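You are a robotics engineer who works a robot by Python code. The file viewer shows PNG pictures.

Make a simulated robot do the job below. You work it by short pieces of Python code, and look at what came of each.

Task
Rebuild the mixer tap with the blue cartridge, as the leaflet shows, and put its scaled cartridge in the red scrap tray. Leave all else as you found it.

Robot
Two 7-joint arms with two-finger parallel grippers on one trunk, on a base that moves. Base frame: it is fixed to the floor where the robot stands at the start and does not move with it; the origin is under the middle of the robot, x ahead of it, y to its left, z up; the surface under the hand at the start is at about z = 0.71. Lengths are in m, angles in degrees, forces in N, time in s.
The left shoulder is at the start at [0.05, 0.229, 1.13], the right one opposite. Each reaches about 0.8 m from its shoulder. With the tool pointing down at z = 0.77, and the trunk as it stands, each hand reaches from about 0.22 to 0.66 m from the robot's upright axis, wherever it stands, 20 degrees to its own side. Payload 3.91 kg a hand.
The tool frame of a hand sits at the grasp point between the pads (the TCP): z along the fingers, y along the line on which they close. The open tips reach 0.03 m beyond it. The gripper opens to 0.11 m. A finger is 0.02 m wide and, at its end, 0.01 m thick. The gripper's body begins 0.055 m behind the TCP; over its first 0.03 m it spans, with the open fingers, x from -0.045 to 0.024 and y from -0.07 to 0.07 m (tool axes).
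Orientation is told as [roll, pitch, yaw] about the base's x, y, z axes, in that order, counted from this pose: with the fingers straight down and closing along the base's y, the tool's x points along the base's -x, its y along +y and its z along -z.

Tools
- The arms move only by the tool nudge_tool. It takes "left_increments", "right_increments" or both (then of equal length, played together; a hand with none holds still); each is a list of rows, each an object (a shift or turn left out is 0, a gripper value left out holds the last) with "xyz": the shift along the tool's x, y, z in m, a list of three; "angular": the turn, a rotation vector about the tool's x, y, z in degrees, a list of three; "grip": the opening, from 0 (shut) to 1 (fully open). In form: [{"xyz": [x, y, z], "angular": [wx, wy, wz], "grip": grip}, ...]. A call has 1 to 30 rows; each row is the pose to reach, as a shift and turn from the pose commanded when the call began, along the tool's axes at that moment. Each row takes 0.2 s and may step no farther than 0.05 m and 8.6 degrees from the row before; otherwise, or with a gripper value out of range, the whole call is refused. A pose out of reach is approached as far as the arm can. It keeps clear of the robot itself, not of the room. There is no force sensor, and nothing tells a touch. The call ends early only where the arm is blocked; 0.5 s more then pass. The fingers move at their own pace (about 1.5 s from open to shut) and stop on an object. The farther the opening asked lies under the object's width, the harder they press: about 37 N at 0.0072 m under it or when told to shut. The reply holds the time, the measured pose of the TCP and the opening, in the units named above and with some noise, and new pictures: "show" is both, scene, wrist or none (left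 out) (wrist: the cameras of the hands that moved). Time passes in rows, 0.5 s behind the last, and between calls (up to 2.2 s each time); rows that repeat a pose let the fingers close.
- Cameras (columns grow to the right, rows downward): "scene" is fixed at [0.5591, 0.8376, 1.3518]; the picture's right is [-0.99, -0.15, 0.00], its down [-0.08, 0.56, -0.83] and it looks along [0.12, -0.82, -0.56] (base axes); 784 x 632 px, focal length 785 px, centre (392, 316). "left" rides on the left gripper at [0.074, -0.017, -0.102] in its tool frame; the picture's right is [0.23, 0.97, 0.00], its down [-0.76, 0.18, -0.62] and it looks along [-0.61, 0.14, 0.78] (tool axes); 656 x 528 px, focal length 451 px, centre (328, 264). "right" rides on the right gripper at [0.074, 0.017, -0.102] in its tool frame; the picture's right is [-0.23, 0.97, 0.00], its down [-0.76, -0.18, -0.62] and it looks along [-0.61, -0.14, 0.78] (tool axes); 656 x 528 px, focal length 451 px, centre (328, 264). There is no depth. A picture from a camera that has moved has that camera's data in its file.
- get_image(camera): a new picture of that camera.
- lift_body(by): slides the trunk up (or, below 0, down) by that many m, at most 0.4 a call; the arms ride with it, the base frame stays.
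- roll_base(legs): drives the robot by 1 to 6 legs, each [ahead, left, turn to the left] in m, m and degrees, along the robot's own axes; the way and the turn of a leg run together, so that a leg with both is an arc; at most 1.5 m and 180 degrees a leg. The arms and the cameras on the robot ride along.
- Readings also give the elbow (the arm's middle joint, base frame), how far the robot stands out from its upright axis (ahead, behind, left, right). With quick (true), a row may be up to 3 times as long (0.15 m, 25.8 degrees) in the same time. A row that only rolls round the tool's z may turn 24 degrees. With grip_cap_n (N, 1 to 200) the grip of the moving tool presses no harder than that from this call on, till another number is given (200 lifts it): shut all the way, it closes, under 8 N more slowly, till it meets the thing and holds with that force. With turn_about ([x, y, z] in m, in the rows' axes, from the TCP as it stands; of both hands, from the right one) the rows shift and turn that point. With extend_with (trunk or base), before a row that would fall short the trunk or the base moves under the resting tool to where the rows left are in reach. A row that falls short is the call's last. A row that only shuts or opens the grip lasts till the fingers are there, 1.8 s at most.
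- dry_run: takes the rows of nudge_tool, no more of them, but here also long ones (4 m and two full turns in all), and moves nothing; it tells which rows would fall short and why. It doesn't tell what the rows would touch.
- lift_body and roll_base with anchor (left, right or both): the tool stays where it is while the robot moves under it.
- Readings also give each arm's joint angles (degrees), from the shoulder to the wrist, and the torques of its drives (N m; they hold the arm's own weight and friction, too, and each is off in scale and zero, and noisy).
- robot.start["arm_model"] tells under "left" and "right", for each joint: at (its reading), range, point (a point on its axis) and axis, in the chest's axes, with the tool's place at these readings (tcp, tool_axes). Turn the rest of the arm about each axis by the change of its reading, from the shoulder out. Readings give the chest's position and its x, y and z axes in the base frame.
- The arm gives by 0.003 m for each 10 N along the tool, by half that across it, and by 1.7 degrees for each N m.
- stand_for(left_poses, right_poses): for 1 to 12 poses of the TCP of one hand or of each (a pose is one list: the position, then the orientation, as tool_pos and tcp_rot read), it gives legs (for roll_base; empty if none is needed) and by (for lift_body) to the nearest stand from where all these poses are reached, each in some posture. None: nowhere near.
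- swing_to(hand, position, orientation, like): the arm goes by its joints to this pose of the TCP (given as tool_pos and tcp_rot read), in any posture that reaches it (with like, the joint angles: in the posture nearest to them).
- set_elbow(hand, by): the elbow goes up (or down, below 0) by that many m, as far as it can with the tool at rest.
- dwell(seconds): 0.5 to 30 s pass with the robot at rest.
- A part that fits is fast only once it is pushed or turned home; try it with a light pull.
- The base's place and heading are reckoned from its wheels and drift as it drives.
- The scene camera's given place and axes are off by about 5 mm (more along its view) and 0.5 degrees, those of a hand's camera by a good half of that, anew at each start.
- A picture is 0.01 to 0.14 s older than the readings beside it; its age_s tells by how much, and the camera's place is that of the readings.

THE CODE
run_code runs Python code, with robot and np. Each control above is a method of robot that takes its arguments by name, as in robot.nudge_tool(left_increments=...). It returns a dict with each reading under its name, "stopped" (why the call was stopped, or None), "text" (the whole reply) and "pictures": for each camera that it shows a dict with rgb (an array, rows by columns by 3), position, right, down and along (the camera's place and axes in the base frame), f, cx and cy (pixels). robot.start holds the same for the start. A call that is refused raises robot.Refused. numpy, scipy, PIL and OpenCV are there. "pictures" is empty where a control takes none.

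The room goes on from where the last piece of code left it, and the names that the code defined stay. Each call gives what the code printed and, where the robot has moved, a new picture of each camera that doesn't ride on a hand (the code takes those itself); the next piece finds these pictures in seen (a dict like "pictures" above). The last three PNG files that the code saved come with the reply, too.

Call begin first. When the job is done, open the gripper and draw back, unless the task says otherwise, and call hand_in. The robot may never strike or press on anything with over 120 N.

Request:
begin()

```text
The code runs in /workdir/runs/start0.
time: 0.0
left_tool_pos: [0.4051, 0.1002, 1.0751]
left_tcp_rot: [0.0, 0.1, 0.1]
left_width: 0.11
left_joint angles: [108.0, 32.7, -86.7, 105.6, -71.7, 98.3, -105.3]
left_joint torques: [12.5, -1.58, 5.33, -1.8, 0.21, 0.19, 0.02]
left_elbow: [0.3082, 0.3796, 1.2141]
right_tool_pos: [0.3125, -0.1646, 1.0825]
right_tcp_rot: [0.0, 0.0, 0.0]
right_width: 0.1099
right_joint angles: [98.5, 47.2, -67.8, 127.6, -67.1, 108.3, -94.7]
right_joint torques: [9.39, -1.17, 4.84, -2.54, -0.03, -0.02, 0.02]
right_elbow: [0.2702, -0.4446, 1.1709]
trunk travel left (down, up): [-0.35, 0.153]
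robot x, y, heading: [-0.0012, 0.0013, 0.2]
stands out: [0.45, 0.295, 0.438, 0.511]
chest position: [0.0004, 0.0002, 1.1298]
chest axes: [[1.0, 0.0, 0.0], [0.0, 1.0, 0.0], [0.0, 0.0, 1.0]]
at 0 s; pictures: scene
```

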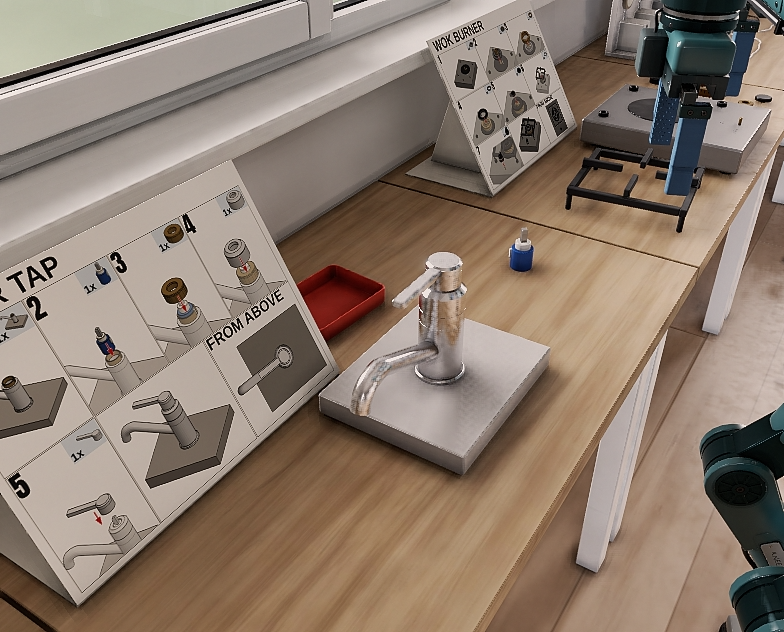

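```python
from PIL import Image
import os, json
print(os.getcwd())
print({k:v for k,v in robot.start.items() if k not in('pictures','text')})
for c in ['left','right','scene']:
    r=robot.get_image(camera=c)
    p=r['pictures'][c]
    print(c,{k:v for k,v in p.items() if k!='rgb'})
    if c!='scene': Image.fromarray(p['rgb']).save(c+'.png')
    else: Image.fromarray(p['rgb']).crop((0,150,400,632)).resize((1200,1446),Image.LANCZOS).save('leaf.png')
```

```text
/workdir/runs/start0
{'stopped': None, 'time': 0.0, 'left_tool_pos': [0.4051, 0.1002, 1.0751], 'left_tcp_rot': [0.0, 0.1, 0.1], 'left_width': 0.11, 'left_joint angles': [108.0, 32.7, -86.7, 105.6, -71.7, 98.3, -105.3], 'left_joint torques': [12.5, -1.58, 5.33, -1.8, 0.21, 0.19, 0.02], 'left_elbow': [0.3082, 0.3796, 1.2141], 'right_tool_pos': [0.3125, -0.1646, 1.0825], 'right_tcp_rot': [0.0, 0.0, 0.0], 'right_width': 0.1099, 'right_joint angles': [98.5, 47.2, -67.8, 127.6, -67.1, 108.3, -94.7], 'right_joint torques': [9.39, -1.17, 4.84, -2.54, -0.03, -0.02, 0.02], 'right_elbow': [0.2702, -0.4446, 1.1709], 'trunk travel left (down, up)': [-0.35, 0.153], 'robot x, y, heading': [-0.0012, 0.0013, 0.2], 'stands out': [0.45, 0.295, 0.438, 0.511], 'chest position': [0.0004, 0.0002, 1.1298], 'chest axes': [[1.0, 0.0, 0.0], [0.0, 1.0, 0.0], [0.0, 0.0, 1.0]], 'arm_model': {'left': {'at': [108.04, 32.74, -86.66, 105.58, -71.71, 98.27, -105.31], 'range': [[-66.0, 170.0], [-23.0, 147.0], [-147.0, 147.0], [2.0, 144.0], [-164.0, 164.0], [-115.0, 115.0], [-172.0, 172.0]], 'point': [[0.05, 0.1646, 0.0], [0.05, 0.229, 0.0], [0.1244, 0.2793, 0.0242], [0.3078, 0.3799, 0.0852], [0.3511, 0.2942, 0.1053], [0.4046, 0.0996, 0.1348], [0.4046, 0.0995, 0.0798]], 'axis': [[0.0, -1.0, 0.0], [-0.3097, 0.0, 0.9508], [-0.7997, -0.5409, -0.2605], [0.3391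, -0.049, -0.9395], [-0.2624, 0.9541, -0.1445], [0.9642, 0.2652, 0.0002], [-0.0003, 0.0005, 1.0]], 'slides': [False, False, False, False, False, False, False], 'tcp': [0.4047, 0.0995, -0.0552], 'tool_axes': [[-1.0, -0.0012, -0.0003], [-0.0012, 1.0, -0.0005], [0.0003, -0.0005, -1.0]]}, 'right': {'at': [98.52, 47.16, -67.82, 127.61, -67.12, 108.3, -94.66], 'range': [[-66.0, 170.0], [-23.0, 147.0], [-147.0, 147.0], [2.0, 144.0], [-164.0, 164.0], [-115.0, 115.0], [-172.0, 172.0]], 'point': [[0.05, -0.1646, 0.0], [0.05, -0.229, 0.0], [0.1125, -0.2972, 0.0094], [0.2708, -0.4437, 0.0407], [0.2963, -0.3568, 0.0783], [0.3121, -0.1638, 0.1423], [0.3121, -0.1638, 0.0873]], 'axis': [[0.0, -1.0, 0.0], [0.1482, 0.0, -0.989], [0.6724, -0.7333, 0.1008], [-0.4111, -0.2567, 0.8747], [0.0772, 0.9463, 0.314], [-0.9967, 0.0813, 0.0001], [-0.0001, 0.0, -1.0]], 'slides': [False, False, False, False, False, False, False], 'tcp': [0.3121, -0.1638, -0.0477], 'tool_axes': [[-1.0, 0.0001, 0.0001], [0.0001, 1.0, 0.0], [-0.0001, 0.0, -1.0]]}}}
left {'position': array([0.3318, 0.0814, 1.1779]), 'right': array([-2.280e-01,  9.737e-01, -7.000e-04]), 'down': array([0.7613, 0.1787, 0.6232]), 'along': array([ 0.607 ,  0.1415, -0.7821]), 'f': 451.4, 'cx': 328.0, 'cy': 264.0, 'age_s': 0.028}
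right {'position': array([ 0.2397, -0.1466,  1.1861]), 'right': array([2.267e-01, 9.739e-01, 5.000e-04]), 'down': array([ 0.7613, -0.1776,  0.6235]), 'along': array([ 0.6074, -0.1409, -0.7818]), 'f': 451.4, 'cx': 328.0, 'cy': 264.0, 'age_s': 0.033}
scene {'position': array([0.5591, 0.8376, 1.3518]), 'right': array([-0.9892, -0.1465,  0.    ]), 'down': array([-0.0827,  0.5585, -0.8254]), 'along': array([ 0.1209, -0.8165, -0.5646]), 'f': 785.1, 'cx': 392.0, 'cy': 316.0, 'age_s': 0.015}
at 0 s; pictures: left.png, right.png, leaf.png
```

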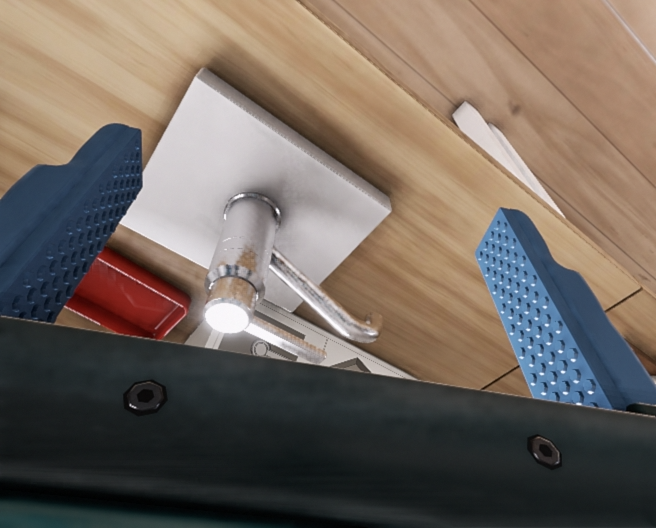

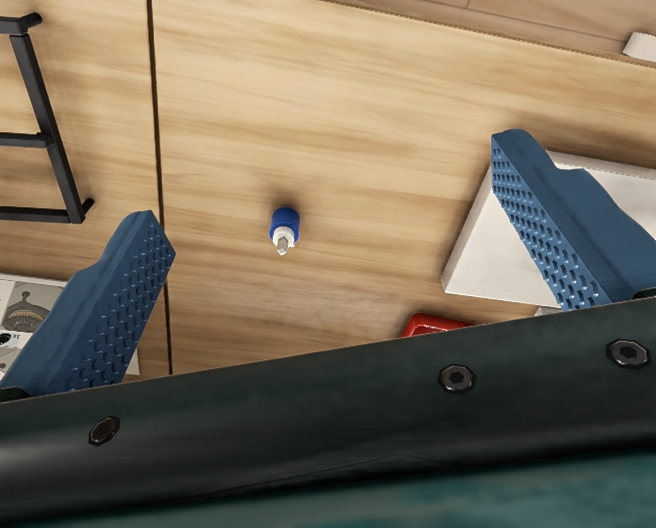

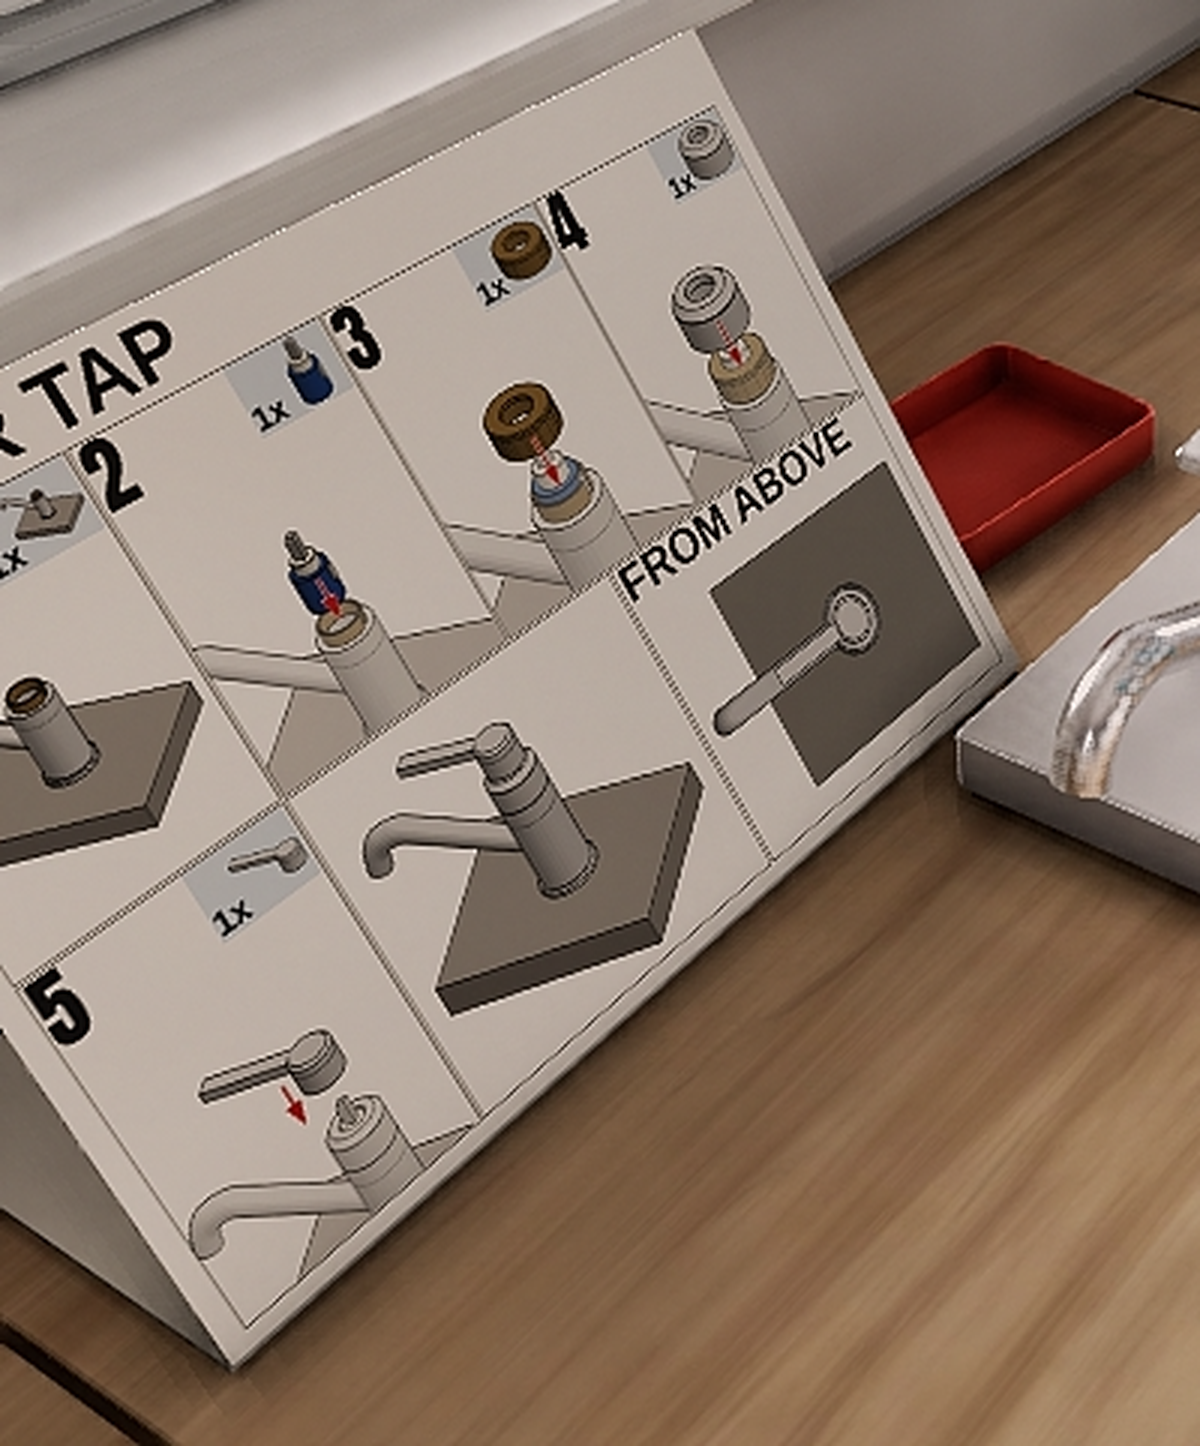

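```python
from scipy.spatial.transform import Rotation as Rot
import cv2
np.set_printoptions(precision=4,suppress=True)
R0=np.diag([-1.,1,-1])
def Rrpy(rpy): return Rot.from_euler('xyz',rpy,degrees=True).as_matrix()@R0
def rpyR(R): return Rot.from_matrix(R@R0.T).as_euler('xyz',degrees=True)
def ray(p,u,v):
    d=np.array(p['along'])+np.array(p['right'])*(u-p['cx'])/p['f']+np.array(p['down'])*(v-p['cy'])/p['f']
    return np.array(p['position']),d/np.linalg.norm(d)
def tri(*obs):
    A=np.zeros((3,3));b=np.zeros(3);rs=[ray(*o) for o in obs]
    for o,d in rs:
        M=np.eye(3)-np.outer(d,d);A+=M;b+=M@o
    x=np.linalg.solve(A,b)
    return x,[round(float(np.linalg.norm(np.cross(x-o,d))),4) for o,d in rs]
def onz(p,u,v,z):
    o,d=ray(p,u,v);return o+d*(z-o[2])/d[2]
def proj(p,X):
    d=np.array(X)-p['position'];z=d@p['along']
    return np.stack([p['cx']+p['f']*(d@p['right'])/z,p['cy']+p['f']*(d@p['down'])/z],-1)
def img(c): return robot.get_image(camera=c)['pictures'][c]
def crop(p,box,name,s=4,grid=True):
    x0,y0,x1,y1=[int(round(b)) for b in box]
    im=np.array(Image.fromarray(p['rgb']).crop((x0,y0,x1,y1)).resize(((x1-x0)*s,(y1-y0)*s),Image.BICUBIC)).copy()
    if grid:
        st=20 if (x1-x0)<330 else 50
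        for x in range((x0//st+1)*st,x1,st):
            X=int((x-x0+.5)*s);cv2.line(im,(X,0),(X,10),(0,255,0),1);cv2.putText(im,str(x),(X-12,22),0,.4,(0,255,0),1)
        for y in range((y0//st+1)*st,y1,st):
            Y=int((y-y0+.5)*s);cv2.line(im,(0,Y),(10,Y),(0,255,0),1);cv2.putText(im,str(y),(12,Y+4),0,.4,(0,255,0),1)
    if name: Image.fromarray(im).save(name)
    return im
S0=img('scene');L0=img('left');Rr0=img('right')
print('tap top',tri((S0,444,260),(L0,226,316)))
print('cart top',tri((S0,524,229),(Rr0,283,249)))
print('plate corner',tri((S0,550,348),(L0,203,68)))
print('plate corner',tri((S0,463,459),(L0,391,209)))
print('plate corner',tri((S0,320,396),(L0,293,313)))
for n,uv in dict(cart=(521,266),tray1=(335,272),tray2=(384,299),leaf1=(78,606),leaf2=(340,373),edge1=(696,267),edge2=(490,625),platefoot=(463,474)).items(): print(n,onz(S0,*uv,0.71))
crop(S0,(330,200,570,480),'a.png',4)
```

```text
tap top (array([0.6165, 0.0606, 0.9017]), [0.0041, 0.0041])
cart top (array([ 0.5183, -0.2619,  0.7792]), [0.0045, 0.0045])
plate corner (array([ 0.4746, -0.0049,  0.7389]), [0.0012, 0.0012])
plate corner (array([0.5753, 0.2125, 0.7398]), [0.0026, 0.0026])
plate corner (array([0.7535, 0.1346, 0.7453]), [0.005, 0.005])
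cart [ 0.5135 -0.2606  0.71  ]
tray1 [ 0.8035 -0.199   0.71  ]
tray2 [ 0.715  -0.1333  0.71  ]
leaf1 [0.9178 0.4304 0.71  ]
leaf2 [0.7445 0.0502 0.71  ]
edge1 [ 0.2377 -0.2983  0.71  ]
edge2 [0.5338 0.3939 0.71  ]
platefoot [0.5721 0.2075 0.71  ]
at 0 s; pictures: a.png
```

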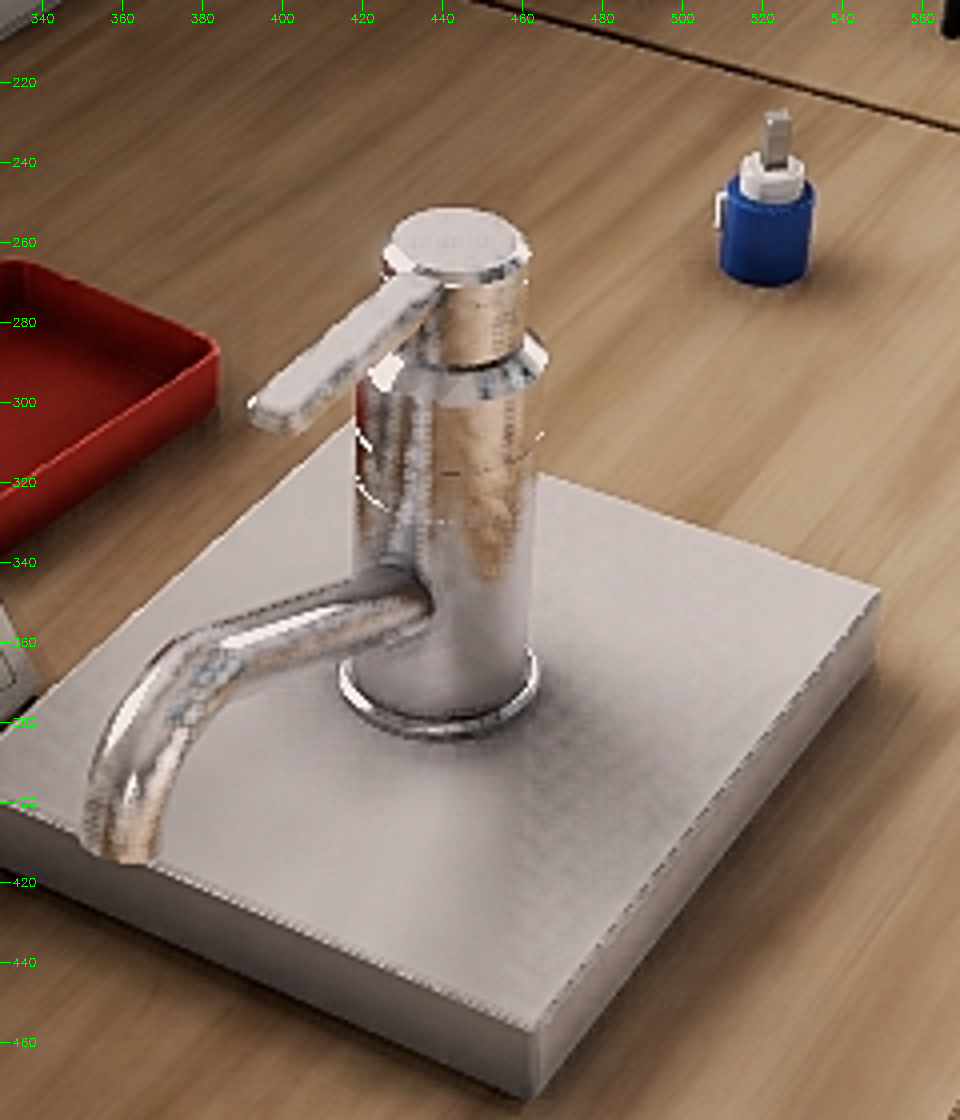

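```python
CMD={}
LAST=[robot.start]
def meas(h,r=None):
    r=r or LAST[0]
    return np.array(r[h+'_tool_pos']),Rrpy(r[h+'_tcp_rot'])
def sync(h,n=6):
    ps=[];rs=[]
    for i in range(n):
        r=robot.get_image(camera=h)
        if h+'_tool_pos' not in r: r=robot.dwell(seconds=0.5)
        LAST[0]=r
        p,R=meas(h,r);ps.append(p);rs.append(R)
    CMD[h]=(np.mean(ps,0),Rot.from_matrix(np.array(rs)).mean().as_matrix())
    return np.std(ps,0)
def rows_for(h,poses,grip=None):
    p0,Rc=CMD[h];rows=[]
    for p,R in poses:
        row={'xyz':[float(x) for x in Rc.T@(p-p0)],'angular':[float(x) for x in Rot.from_matrix(Rc.T@R).as_rotvec(degrees=True)]}
        if grip is not None: row['grip']=float(grip)
        rows.append(row)
    return rows
def interp(a,b,step=0.03,astep=6):
    (p0,Ra),(p1,Rb)=a,b
    rv=Rot.from_matrix(Ra.T@Rb).as_rotvec()
    n=int(max(1,np.ceil(np.linalg.norm(p1-p0)/step-1e-6),np.ceil(np.degrees(np.linalg.norm(rv))/astep-1e-6)))
    return [(p0+(p1-p0)*k/n,Ra@Rot.from_rotvec(rv*k/n).as_matrix()) for k in range(1,n+1)]
def status(h,r=None):
    r=r or LAST[0]
    p,R=meas(h,r)
    print(h,'t',r['time'],'pos',p,'rot',r[h+'_tcp_rot'],'w',r[h+'_width'],'err mm',np.round((p-CMD[h][0])*1000,1),'deg',np.round(Rot.from_matrix(R@CMD[h][1].T).as_rotvec(degrees=True),1),'stop',r['stopped'])
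def play(h,poses,grip=None,quiet=False,**kw):
    for i in range(0,len(poses),30):
        ch=poses[i:i+30]
        r=robot.nudge_tool(**{h+'_increments':rows_for(h,ch,grip)},**kw)
        LAST[0]=r
        CMD[h]=ch[-1]
        if r['stopped']:
            status(h);print(r['text'][:600]);sync(h);raise RuntimeError('stopped')
    if not quiet: status(h)
    return r
def goto(h,p=None,R=None,grip=None,step=0.03,astep=6,**kw):
    p=CMD[h][0] if p is None else np.array(p,float)
    R=CMD[h][1] if R is None else (Rrpy(R) if np.shape(R)==(3,) else R)
    return play(h,interp(CMD[h],(p,R),step,astep),grip,**kw)
def rel(h,d,**kw): return goto(h,CMD[h][0]+np.array(d,float),**kw)
def grip(h,w,n=2,**kw): return play(h,[CMD[h]]*n,grip=min(1,w/0.11),**kw)
def dry(h,poses):
    poses=[(np.array(p,float),Rrpy(R) if np.shape(R)==(3,) else R) for p,R in poses]
    r=robot.dry_run(**{h+'_increments':rows_for(h,poses)});print(r['text'])
print(robot.get_image(camera='left').keys())
print(sync('left'),sync('right'),CMD)
dry('left',[([0.52,0.30,1.05],[0,-25,-23])])
```

```text
dict_keys(['stopped', 'text', 'taken', 'pictures'])
[0. 0. 0.] [0. 0. 0.] {'left': (array([0.4051, 0.1002, 1.0751]), array([[-1.    , -0.0017, -0.0017],
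       [-0.0017,  1.    , -0.    ],
       [ 0.0017,  0.    , -1.    ]])), 'right': (array([ 0.3125, -0.1646,  1.0825]), array([[-1.,  0.,  0.],
       [ 0.,  1.,  0.],
       [ 0.,  0., -1.]]))}
every row is in reach
at 6 s; pictures: scene
```

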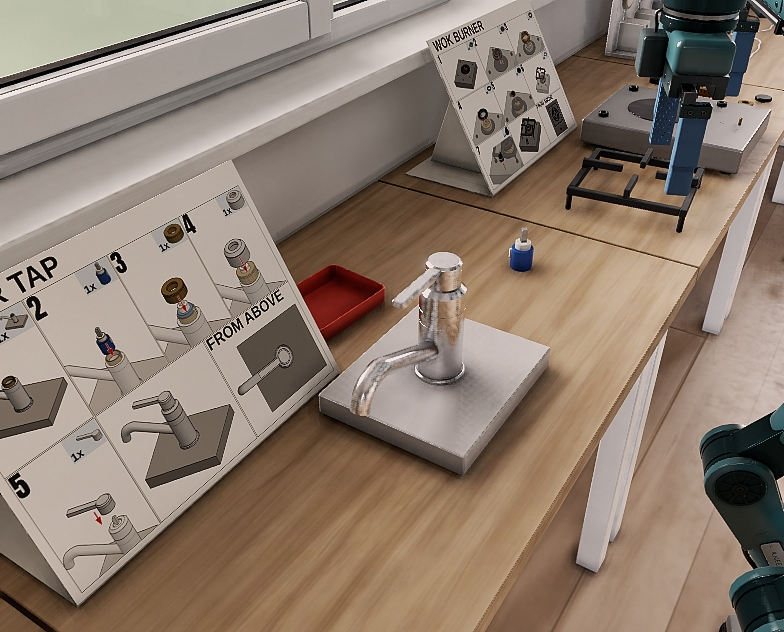

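```python
def sync(h):
    LAST[0]=robot.dwell(seconds=0.5); CMD[h]=meas(h)
CAM={}
for h,p in (('left',L0),('right',Rr0)):
    t,R=meas(h,robot.start)
    CAM[h]=(R.T@(p['position']-t),R.T@np.stack([p['right'],p['down'],p['along']],1))
print(CAM)
def viewpose(h,target,rpy,dist,uv=(328,170)):
    R=Rrpy(rpy);c,Rc=CAM[h]
    d=Rc@np.array([(uv[0]-328)/451.4,(uv[1]-264)/451.4,1]);d/=np.linalg.norm(d)
    return np.array(target)-R@(c+d*dist),R
p,R=viewpose('left',[0.87,0.22,0.83],[0,-30,-30],0.38);print(p)
dry('left',[(p,R)])
goto('left',[0.5,0.28,1.08],[0,-20,-20])
goto('left',p,R)
P=img('left');Image.fromarray(P['rgb'][::-1,::-1]).resize((1312,1056),Image.LANCZOS).save('a.png')
```

```text
{'left': (array([ 0.0735, -0.0187, -0.1027]), array([[ 0.2263, -0.7605, -0.6086],
       [ 0.9741,  0.1774,  0.1404],
       [ 0.0011, -0.6245,  0.781 ]])), 'right': (array([ 0.0728,  0.018 , -0.1036]), array([[-0.2267, -0.7613, -0.6074],
       [ 0.9739, -0.1776, -0.1409],
       [-0.0005, -0.6235,  0.7818]]))}
[0.6873 0.3026 0.9876]
left hand would fall short: row 1 (row 1: joint 7 at its end (1 is at the shoulder); short by 0.077 m and 9.0 degrees; another posture of the arm reaches the last pose; with extend_with the robot looks for a place from which the rows are in reach)
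left t 8.0 pos [0.5014 0.2805 1.0814] rot [-0.2, -19.9, -20.0] w 0.11 err mm [1.4 0.5 1.4] deg [-0.1  0.2 -0.1] stop None
left t 9.2 pos [0.588  0.2896 1.0359] rot [-0.3, -24.5, -24.6] w 0.11 err mm [-99.3 -13.   48.3] deg [2.3 5.  5.3] stop None
at 9 s; pictures: scene, a.png
```

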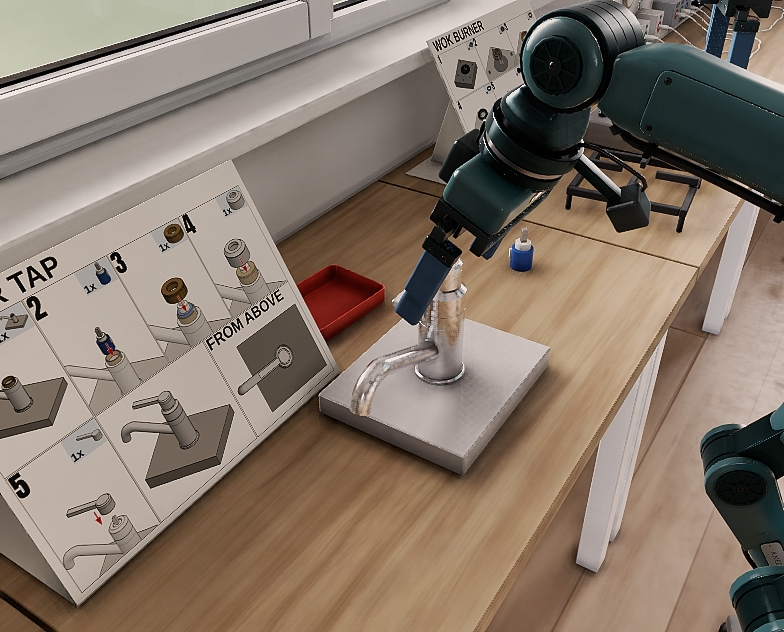

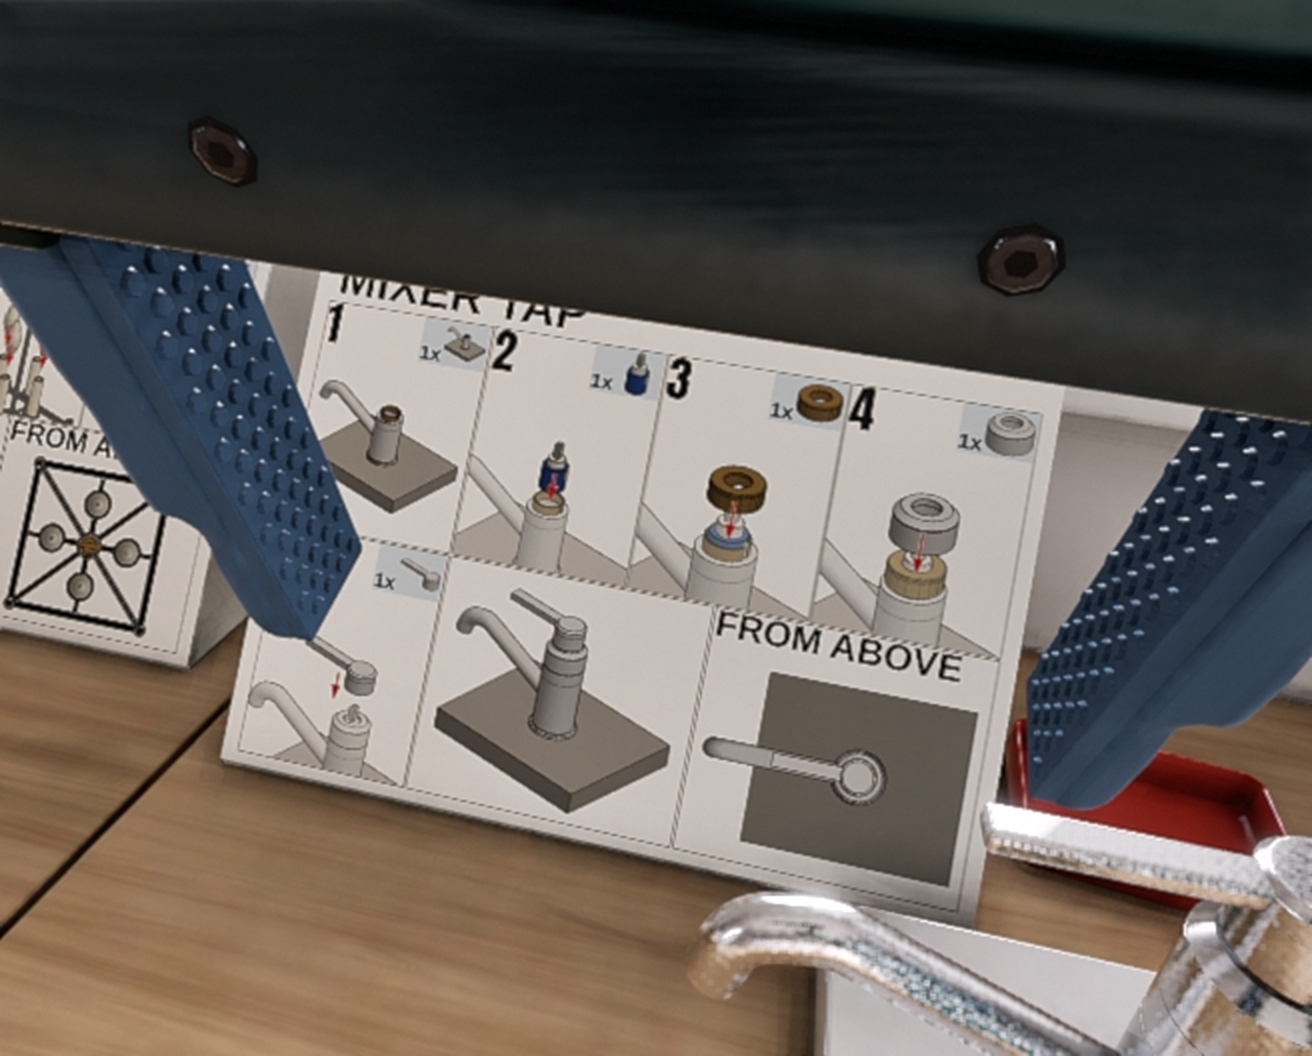

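```python
print(LAST[0]['text']);print([k for k in LAST[0].keys()])
im=Image.fromarray(P['rgb'][::-1,::-1])
im.crop((150,140,530,340)).resize((1520,800),Image.BICUBIC).save('a.png')
im.crop((110,260,510,470)).resize((1600,840),Image.BICUBIC).save('b.png')
```

```text
time: 9.2
left_tool_pos: [0.588, 0.2896, 1.0359]
left_tcp_rot: [-0.3, -24.5, -24.6]
left_width: 0.11
left_joint angles: [95.3, 52.1, -83.9, 83.4, -90.5, 76.1, -173.0]
left_joint torques: [14.11, -1.49, 5.73, -0.15, 0.07, -0.25, 0.06]
left_elbow: [0.2556, 0.4592, 1.1536]
left hand out of reach, approached as far as the arm can: row 4 (row 4: joint 7 at its end (1 is at the shoulder); short by 0.007 m and 1.0 degrees)
right_tool_pos: [0.3124, -0.1645, 1.0826]
right_tcp_rot: [0.0, 0.0, 0.0]
right_width: 0.1099
right_joint angles: [98.3, 47.2, -67.9, 127.8, -67.4, 108.2, -94.7]
right_joint torques: [9.11, -1.24, 4.69, -2.6, -0.01, -0.06, 0.05]
right_elbow: [0.2705, -0.4438, 1.1708]
left joints allow a turn about the tool's z of: [0.0, -340.0]
trunk travel left (down, up): [-0.35, 0.153]
robot x, y, heading: [-0.0012, 0.0013, 0.2]
stands out: [0.634, 0.295, 0.525, 0.511]
chest position: [-0.0007, -0.0002, 1.1306]
chest axes: [[1.0, 0.0, 0.0001], [0.0, 1.0, 0.0], [-0.0001, 0.0, 1.0]]
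['stopped', 'text', 'time', 'left_tool_pos', 'left_tcp_rot', 'left_width', 'left_joint angles', 'left_joint torques', 'left_elbow', 'left hand out of reach, approached as far as the arm can', 'right_tool_pos', 'right_tcp_rot', 'right_width', 'right_joint angles', 'right_joint torques', 'right_elbow', "left joints allow a turn about the tool's z of", 'trunk travel left (down, up)', 'robot x, y, heading', 'stands out', 'chest position', 'chest axes', 'pictures']
at 9 s; pictures: a.png, b.png
```

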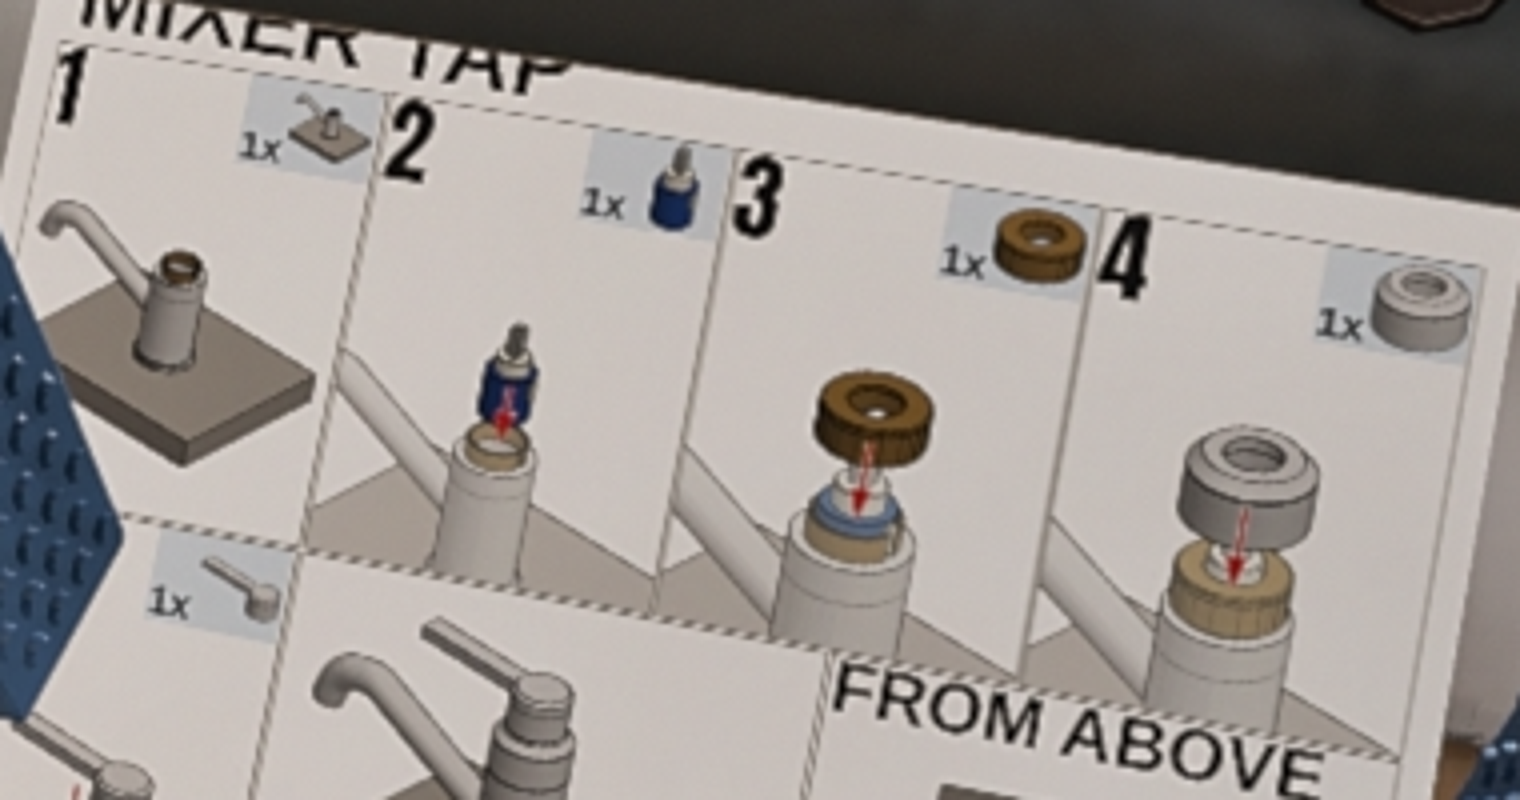

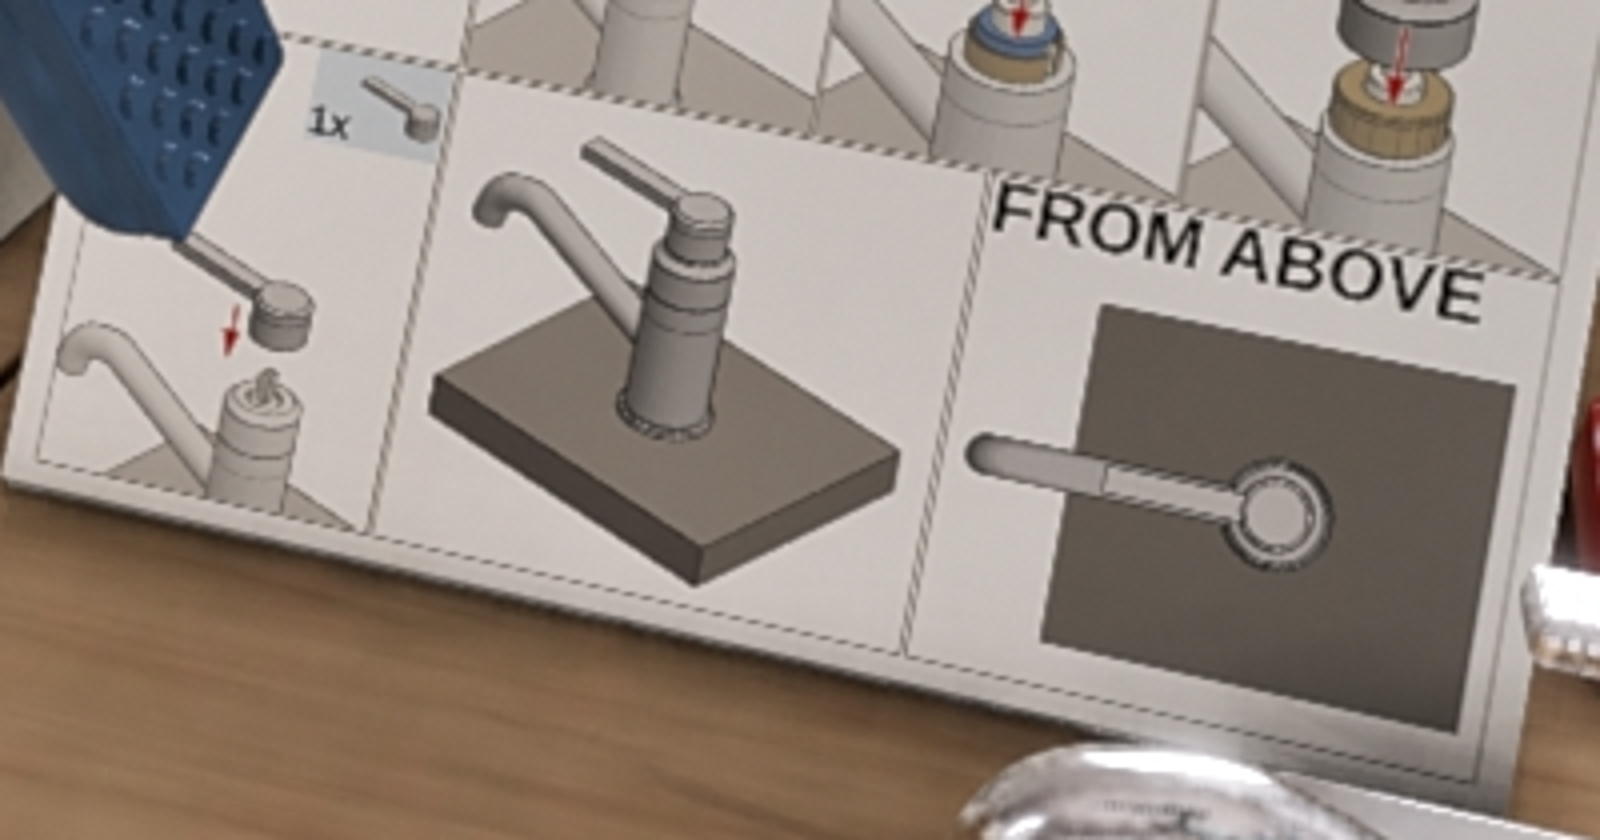

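```python
def play(h,poses,grip=None,quiet=False,**kw):
    for i in range(0,len(poses),30):
        ch=poses[i:i+30]
        r=robot.nudge_tool(**{h+'_increments':rows_for(h,ch,grip)},**kw)
        LAST[0]=r
        CMD[h]=ch[-1]
        short=[k for k in r if 'reach' in k or 'short' in k or 'block' in k]
        if r['stopped'] or short:
            status(h);print([(k,r[k]) for k in short]);sync(h);raise RuntimeError('stopped/short')
    if not quiet: status(h)
    return r
def joints(h): print(h,LAST[0][h+'_joint angles'],'tq',LAST[0][h+'_joint torques'],'elbow',LAST[0][h+'_elbow'])
sync('left')
goto('left',[0.45,0.2,1.08],[0,0,0]);joints('left')
print('leg foot',onz(S0,588,570,0),onz(S0,712,332,0))
goto('right',[0.33,-0.165,1.08],[0,30,0]);joints('right')
P=img('right');Image.fromarray(P['rgb']).save('a.png')
print(robot.stand_for(left_poses=[[0.616,0.06,0.85,0,0,67],[0.616,0.06,1.0,0,0,67],[0.515,-0.26,0.75,0,0,0],[0.76,-0.12,0.77,0,0,0]])['text'])
```

```text
left t 11.3 pos [0.4501 0.1999 1.0793] rot [0.1, -0.5, 0.3] w 0.11 err mm [ 0.1 -0.1 -0.7] deg [ 0.1 -0.5  0.3] stop None
left [107.4, 44.8, -87.4, 100.0, -75.5, 102.0, -122.6] tq [12.14, -2.95, 5.65, -1.79, 0.28, 0.24, -0.01] elbow [0.2755, 0.4339, 1.2023]
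leg foot [ 0.3107 -0.2553  0.    ] [-0.1011 -1.1731  0.    ]
right t 12.8 pos [ 0.329  -0.1647  1.0789] rot [0.0, 30.0, 0.0] w 0.1099 err mm [-1.   0.3 -1.1] deg [0. 0. 0.] stop None
right [106.7, 42.7, -89.6, 106.6, -46.2, 109.1, -108.3] tq [10.76, -1.13, 5.88, -1.75, 0.32, 0.07, 0.07] elbow [0.2788, -0.4261, 1.1965]
legs: [[0.075, 0.0, 0.0], [0.0, 0.0, -60.0]]
by: -0.1
at 13 s; pictures: scene, a.png
```

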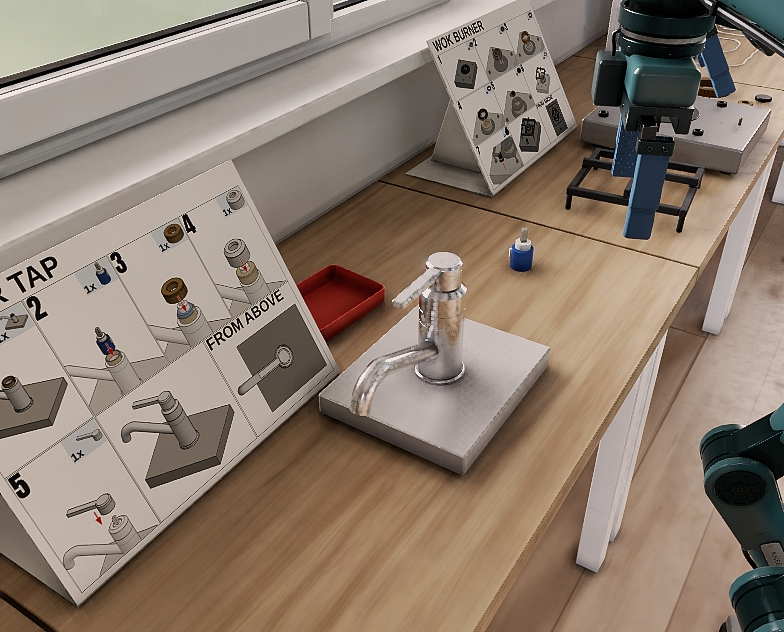

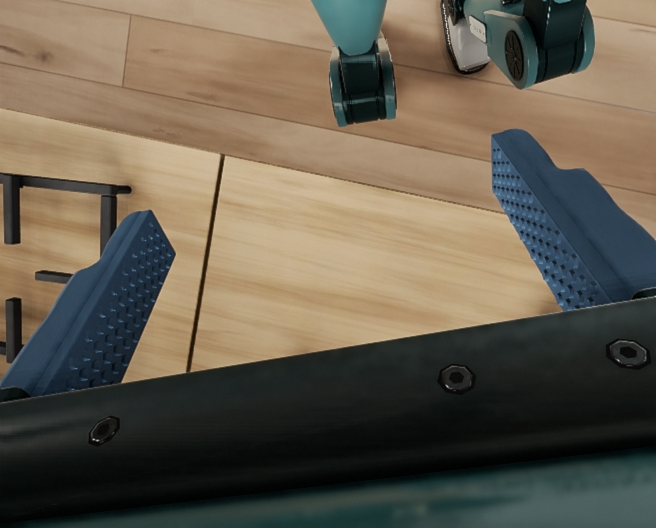

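```python
PA=P
goto('right',[0.36,-0.10,1.06],[0,50,0]);joints('right')
PB=img('right');Image.fromarray(PB['rgb']).save('a.png')
print(LAST[0]['stands out'])
```

```text
right t 14.0 pos [ 0.3593 -0.0983  1.059 ] rot [-0.1, 50.0, 0.0] w 0.1099 err mm [-0.7  1.7 -1. ] deg [-0.1  0.   0.1] stop None
right [100.0, 25.8, -95.4, 85.5, -35.5, 113.0, -111.2] tq [14.09, -0.32, 6.05, -1.22, 0.54, 0.17, 0.04] elbow [0.3321, -0.347, 1.177]
[0.558, 0.295, 0.496, 0.41]
at 14 s; pictures: scene, a.png
```

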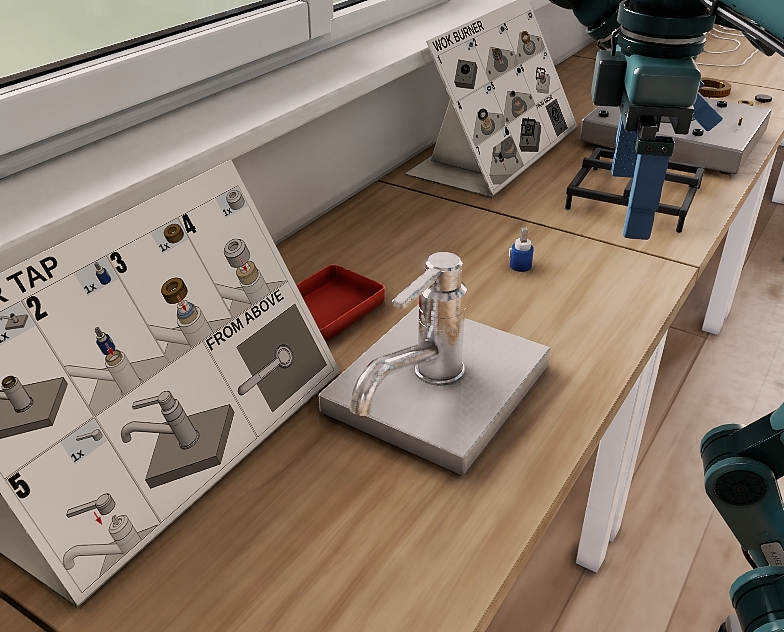

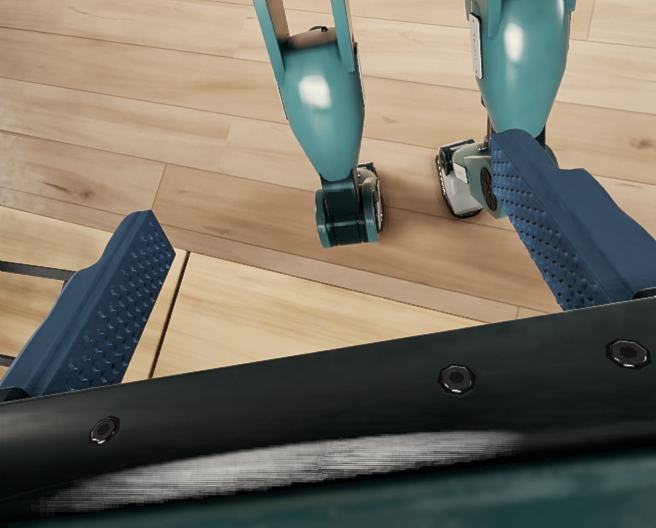

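```python
print('R knee front',tri((PA,365,121),(PB,350,243)))
print('L knee inner hub',tri((PA,515,58),(PB,489,188)))
print('table seam end',tri((PA,223,154),(PB,188,251),(S0,697,266)))
print('L toe',onz(PB,462,217,0.02))
for uv in [(700,465),(712,432),(743,482)]:
    o,d=ray(S0,*uv);print(o+d*(0.15-o[1])/d[1])
print(onz(PB,500,320,0.71),onz(PA,490,210,0.71))
goto('right',[0.31,-0.2,1.08],[0,0,0])
```

```text
R knee front (array([ 0.1978, -0.1506,  0.4197]), [0.0008, 0.0008])
L knee inner hub (array([0.164 , 0.0839, 0.4686]), [0.0017, 0.0017])
table seam end (array([ 0.2397, -0.3112,  0.7044]), [0.0025, 0.0042, 0.0066])
L toe [0.082  0.1094 0.02  ]
[0.3058 0.15   0.706 ]
[0.304 0.15  0.757]
[0.2541 0.15   0.6865]
[0.3759 0.0107 0.71  ] [ 0.3593 -0.0388  0.71  ]
right t 16.2 pos [ 0.3094 -0.1985  1.0793] rot [0.0, -0.3, -0.1] w 0.1099 err mm [-0.6  1.5 -0.7] deg [-0.  -0.3 -0.1] stop None
at 16 s; pictures: scene
```

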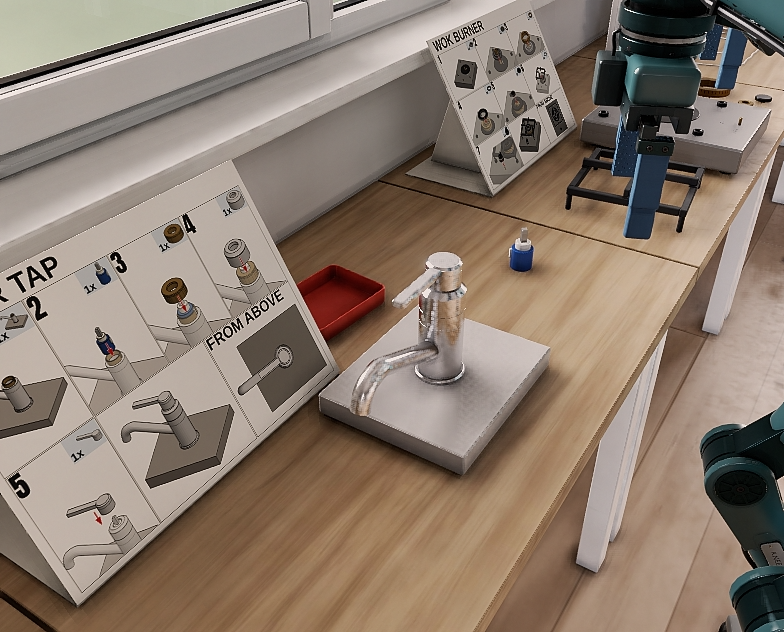

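```python
r=robot.roll_base(legs=[[0,0,-25],[0,0.15,0],[0.09,0,0]]);print(r['text'])
sync('left');sync('right');status('left');status('right')
P=img('left');Image.fromarray(P['rgb']).save('a.png')
P2=img('right');Image.fromarray(P2['rgb']).save('b.png')
```

```text
time: 20.4
left_tool_pos: [0.6381, 0.0898, 1.0799]
left_tcp_rot: [-0.1, -0.5, -24.7]
left_width: 0.11
left_joint angles: [107.3, 44.8, -87.4, 99.9, -75.5, 101.9, -122.9]
left_joint torques: [12.69, -2.37, 5.26, -1.51, 0.19, 0.23, 0.02]
left_elbow: [0.5749, 0.3783, 1.2039]
right_tool_pos: [0.3433, -0.2112, 1.0792]
right_tcp_rot: [0.0, 0.1, -25.0]
right_width: 0.1099
right_joint angles: [116.8, 57.1, -88.6, 129.6, -63.3, 98.7, -105.1]
right_joint torques: [8.28, -2.38, 4.73, -3.2, -0.02, -0.01, -0.01]
right_elbow: [0.1375, -0.4255, 1.2125]
trunk travel left (down, up): [-0.351, 0.152]
robot x, y, heading: [0.1452, 0.1004, -24.9]
stands out: [0.496, 0.295, 0.496, 0.537]
chest position: [0.1452, 0.0995, 1.1296]
chest axes: [[0.9068, -0.4215, -0.0004], [0.4215, 0.9068, 0.0001], [0.0003, -0.0003, 1.0]]
left t 21.4 pos [0.6383 0.0899 1.0802] rot [-0.2, -0.5, -24.7] w 0.11 err mm [0.1 0.  0. ] deg [0. 0. 0.] stop None
right t 21.4 pos [ 0.3435 -0.2112  1.0794] rot [0.0, 0.0, -25.0] w 0.1099 err mm [0. 0. 0.] deg [0. 0. 0.] stop None
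at 21 s; pictures: scene, a.png, b.png
```

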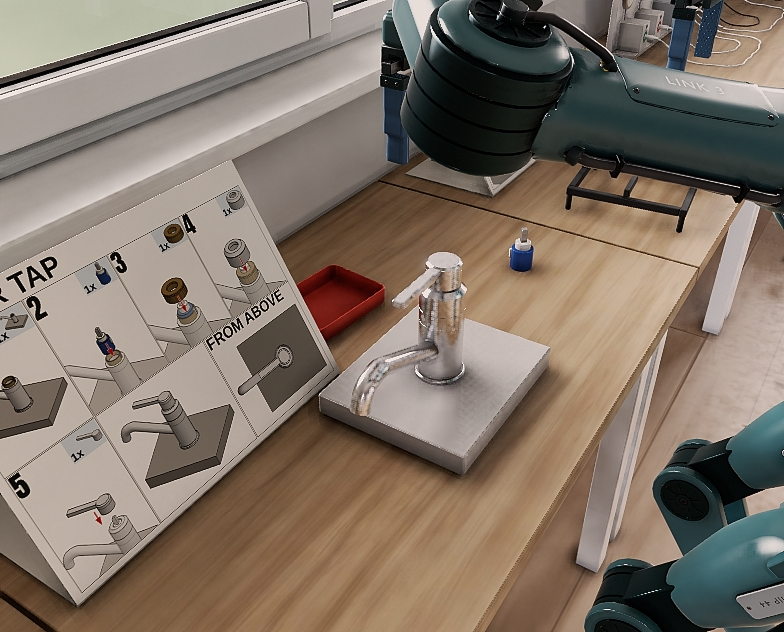

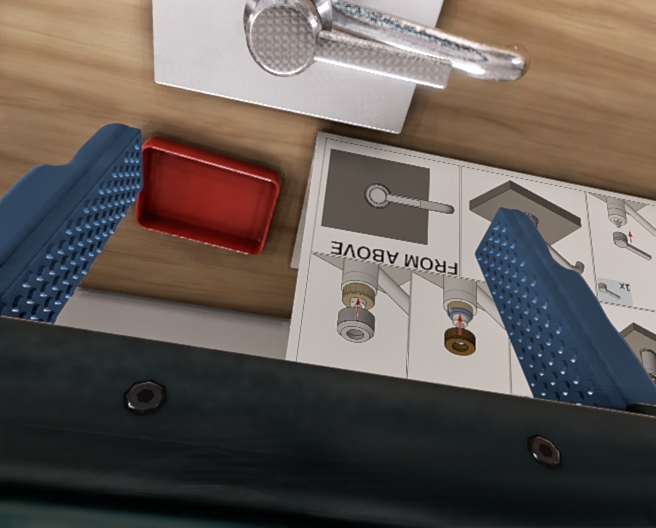

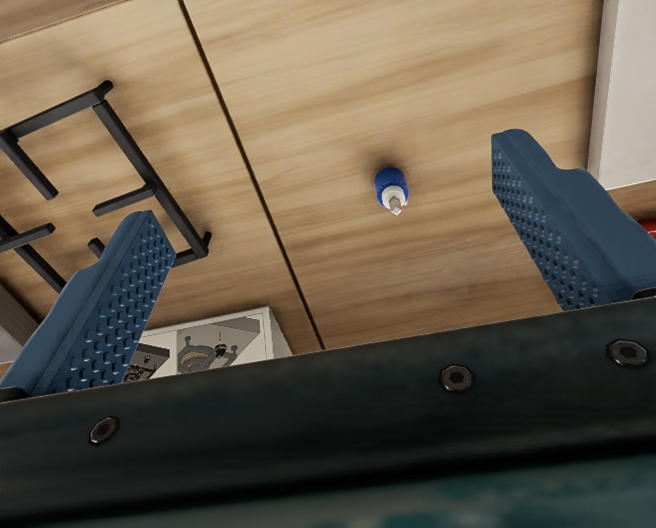

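```python
VIEWS=[]
def snap(h,wait=0.5):
    r=robot.dwell(seconds=wait);LAST[0]=r
    p=img(h);t,R=meas(h,r)
    p=dict(p);p['t']=t;p['R']=R;p['h']=h;p['w']=r[h+'_width']
    VIEWS.append(p);return p
def sheet(ps,name,cols=3,box=None,s=1):
    ims=[(p['rgb'] if box is None else crop(p,box,None,s)) if isinstance(p,dict) else p for p in ps]
    while len(ims)%cols: ims.append(np.zeros_like(ims[0]))
    Image.fromarray(np.vstack([np.hstack(ims[i:i+cols]) for i in range(0,len(ims),cols)])).save(name)
goto('left',[0.616,0.06,1.0],[0,0,-25]);joints('left')
V=[]
for yaw in [-25,20,65,110,155,200]:
    goto('left',[0.616,0.06,0.98],[0,0,yaw],astep=8);V.append(snap('left'));joints('left')
sheet(V,'a.png')
```

```text
left t 22.5 pos [0.615  0.0592 0.9991] rot [0.1, 0.1, -24.9] w 0.11 err mm [-1.  -0.8 -0.9] deg [0.1 0.  0.1] stop None
left [98.9, 41.7, -90.7, 105.1, -82.2, 93.4, -116.3] tq [12.51, -1.73, 5.74, -0.56, 0.28, 0.11, 0.05] elbow [0.5869, 0.355, 1.167]
left t 23.1 pos [0.6151 0.0594 0.9789] rot [0.0, 0.1, -24.9] w 0.11 err mm [-0.9 -0.6 -1.1] deg [0.  0.1 0.1] stop None
left [96.8, 42.0, -91.7, 105.7, -84.3, 91.5, -116.2] tq [13.21, -1.84, 5.6, -0.75, 0.2, 0.22, 0.01] elbow [0.5886, 0.3558, 1.1619]
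left t 25.1 pos [0.615  0.0594 0.9794] rot [0.2, 0.1, 20.1] w 0.11 err mm [-1.  -0.6 -0.6] deg [0.2 0.2 0.1] stop None
left [97.0, 42.1, -92.5, 105.7, -84.3, 90.8, -71.7] tq [12.66, -1.49, 5.5, -0.73, 0.17, 0.19, -0.01] elbow [0.5876, 0.357, 1.1635]
left t 27.1 pos [0.6151 0.0598 0.9797] rot [0.0, -0.3, 65.3] w 0.11 err mm [-0.9 -0.2 -0.3] deg [ 0.3 -0.1  0.3] stop None
left [99.4, 41.9, -94.8, 105.7, -83.0, 89.8, -26.5] tq [12.77, -1.82, 5.73, -0.83, 0.16, 0.2, -0.02] elbow [0.5889, 0.3579, 1.1704]
left t 29.1 pos [0.6152 0.06   0.9797] rot [0.1, -0.3, 110.1] w 0.11 err mm [-0.8  0.  -0.3] deg [0.2 0.2 0.1] stop None
left [101.5, 41.8, -96.9, 105.5, -81.4, 88.7, 17.9] tq [12.84, -1.57, 5.52, -0.95, 0.15, 0.19, -0.04] elbow [0.586, 0.3642, 1.1742]
left t 31.1 pos [0.6165 0.0595 0.9796] rot [-0.3, -0.2, 155.1] w 0.11 err mm [ 0.5 -0.5 -0.4] deg [0.4 0.1 0.1] stop None
left [102.1, 41.6, -98.6, 105.7, -81.5, 87.4, 63.0] tq [12.93, -1.93, 5.39, -1.03, 0.14, 0.23, -0.08] elbow [0.5875, 0.3555, 1.1817]
left t 33.1 pos [0.6169 0.0599 0.9797] rot [-0.2, -0.1, -159.7] w 0.11 err mm [ 0.9 -0.1 -0.3] deg [0.2 0.2 0.3] stop None
left [104.0, 41.5, -100.9, 105.6, -80.2, 85.9, 107.8] tq [12.53, -2.38, 5.46, -1.22, 0.15, 0.23, -0.05] elbow [0.5845, 0.3603, 1.1889]
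at 34 s; pictures: scene, a.png
```

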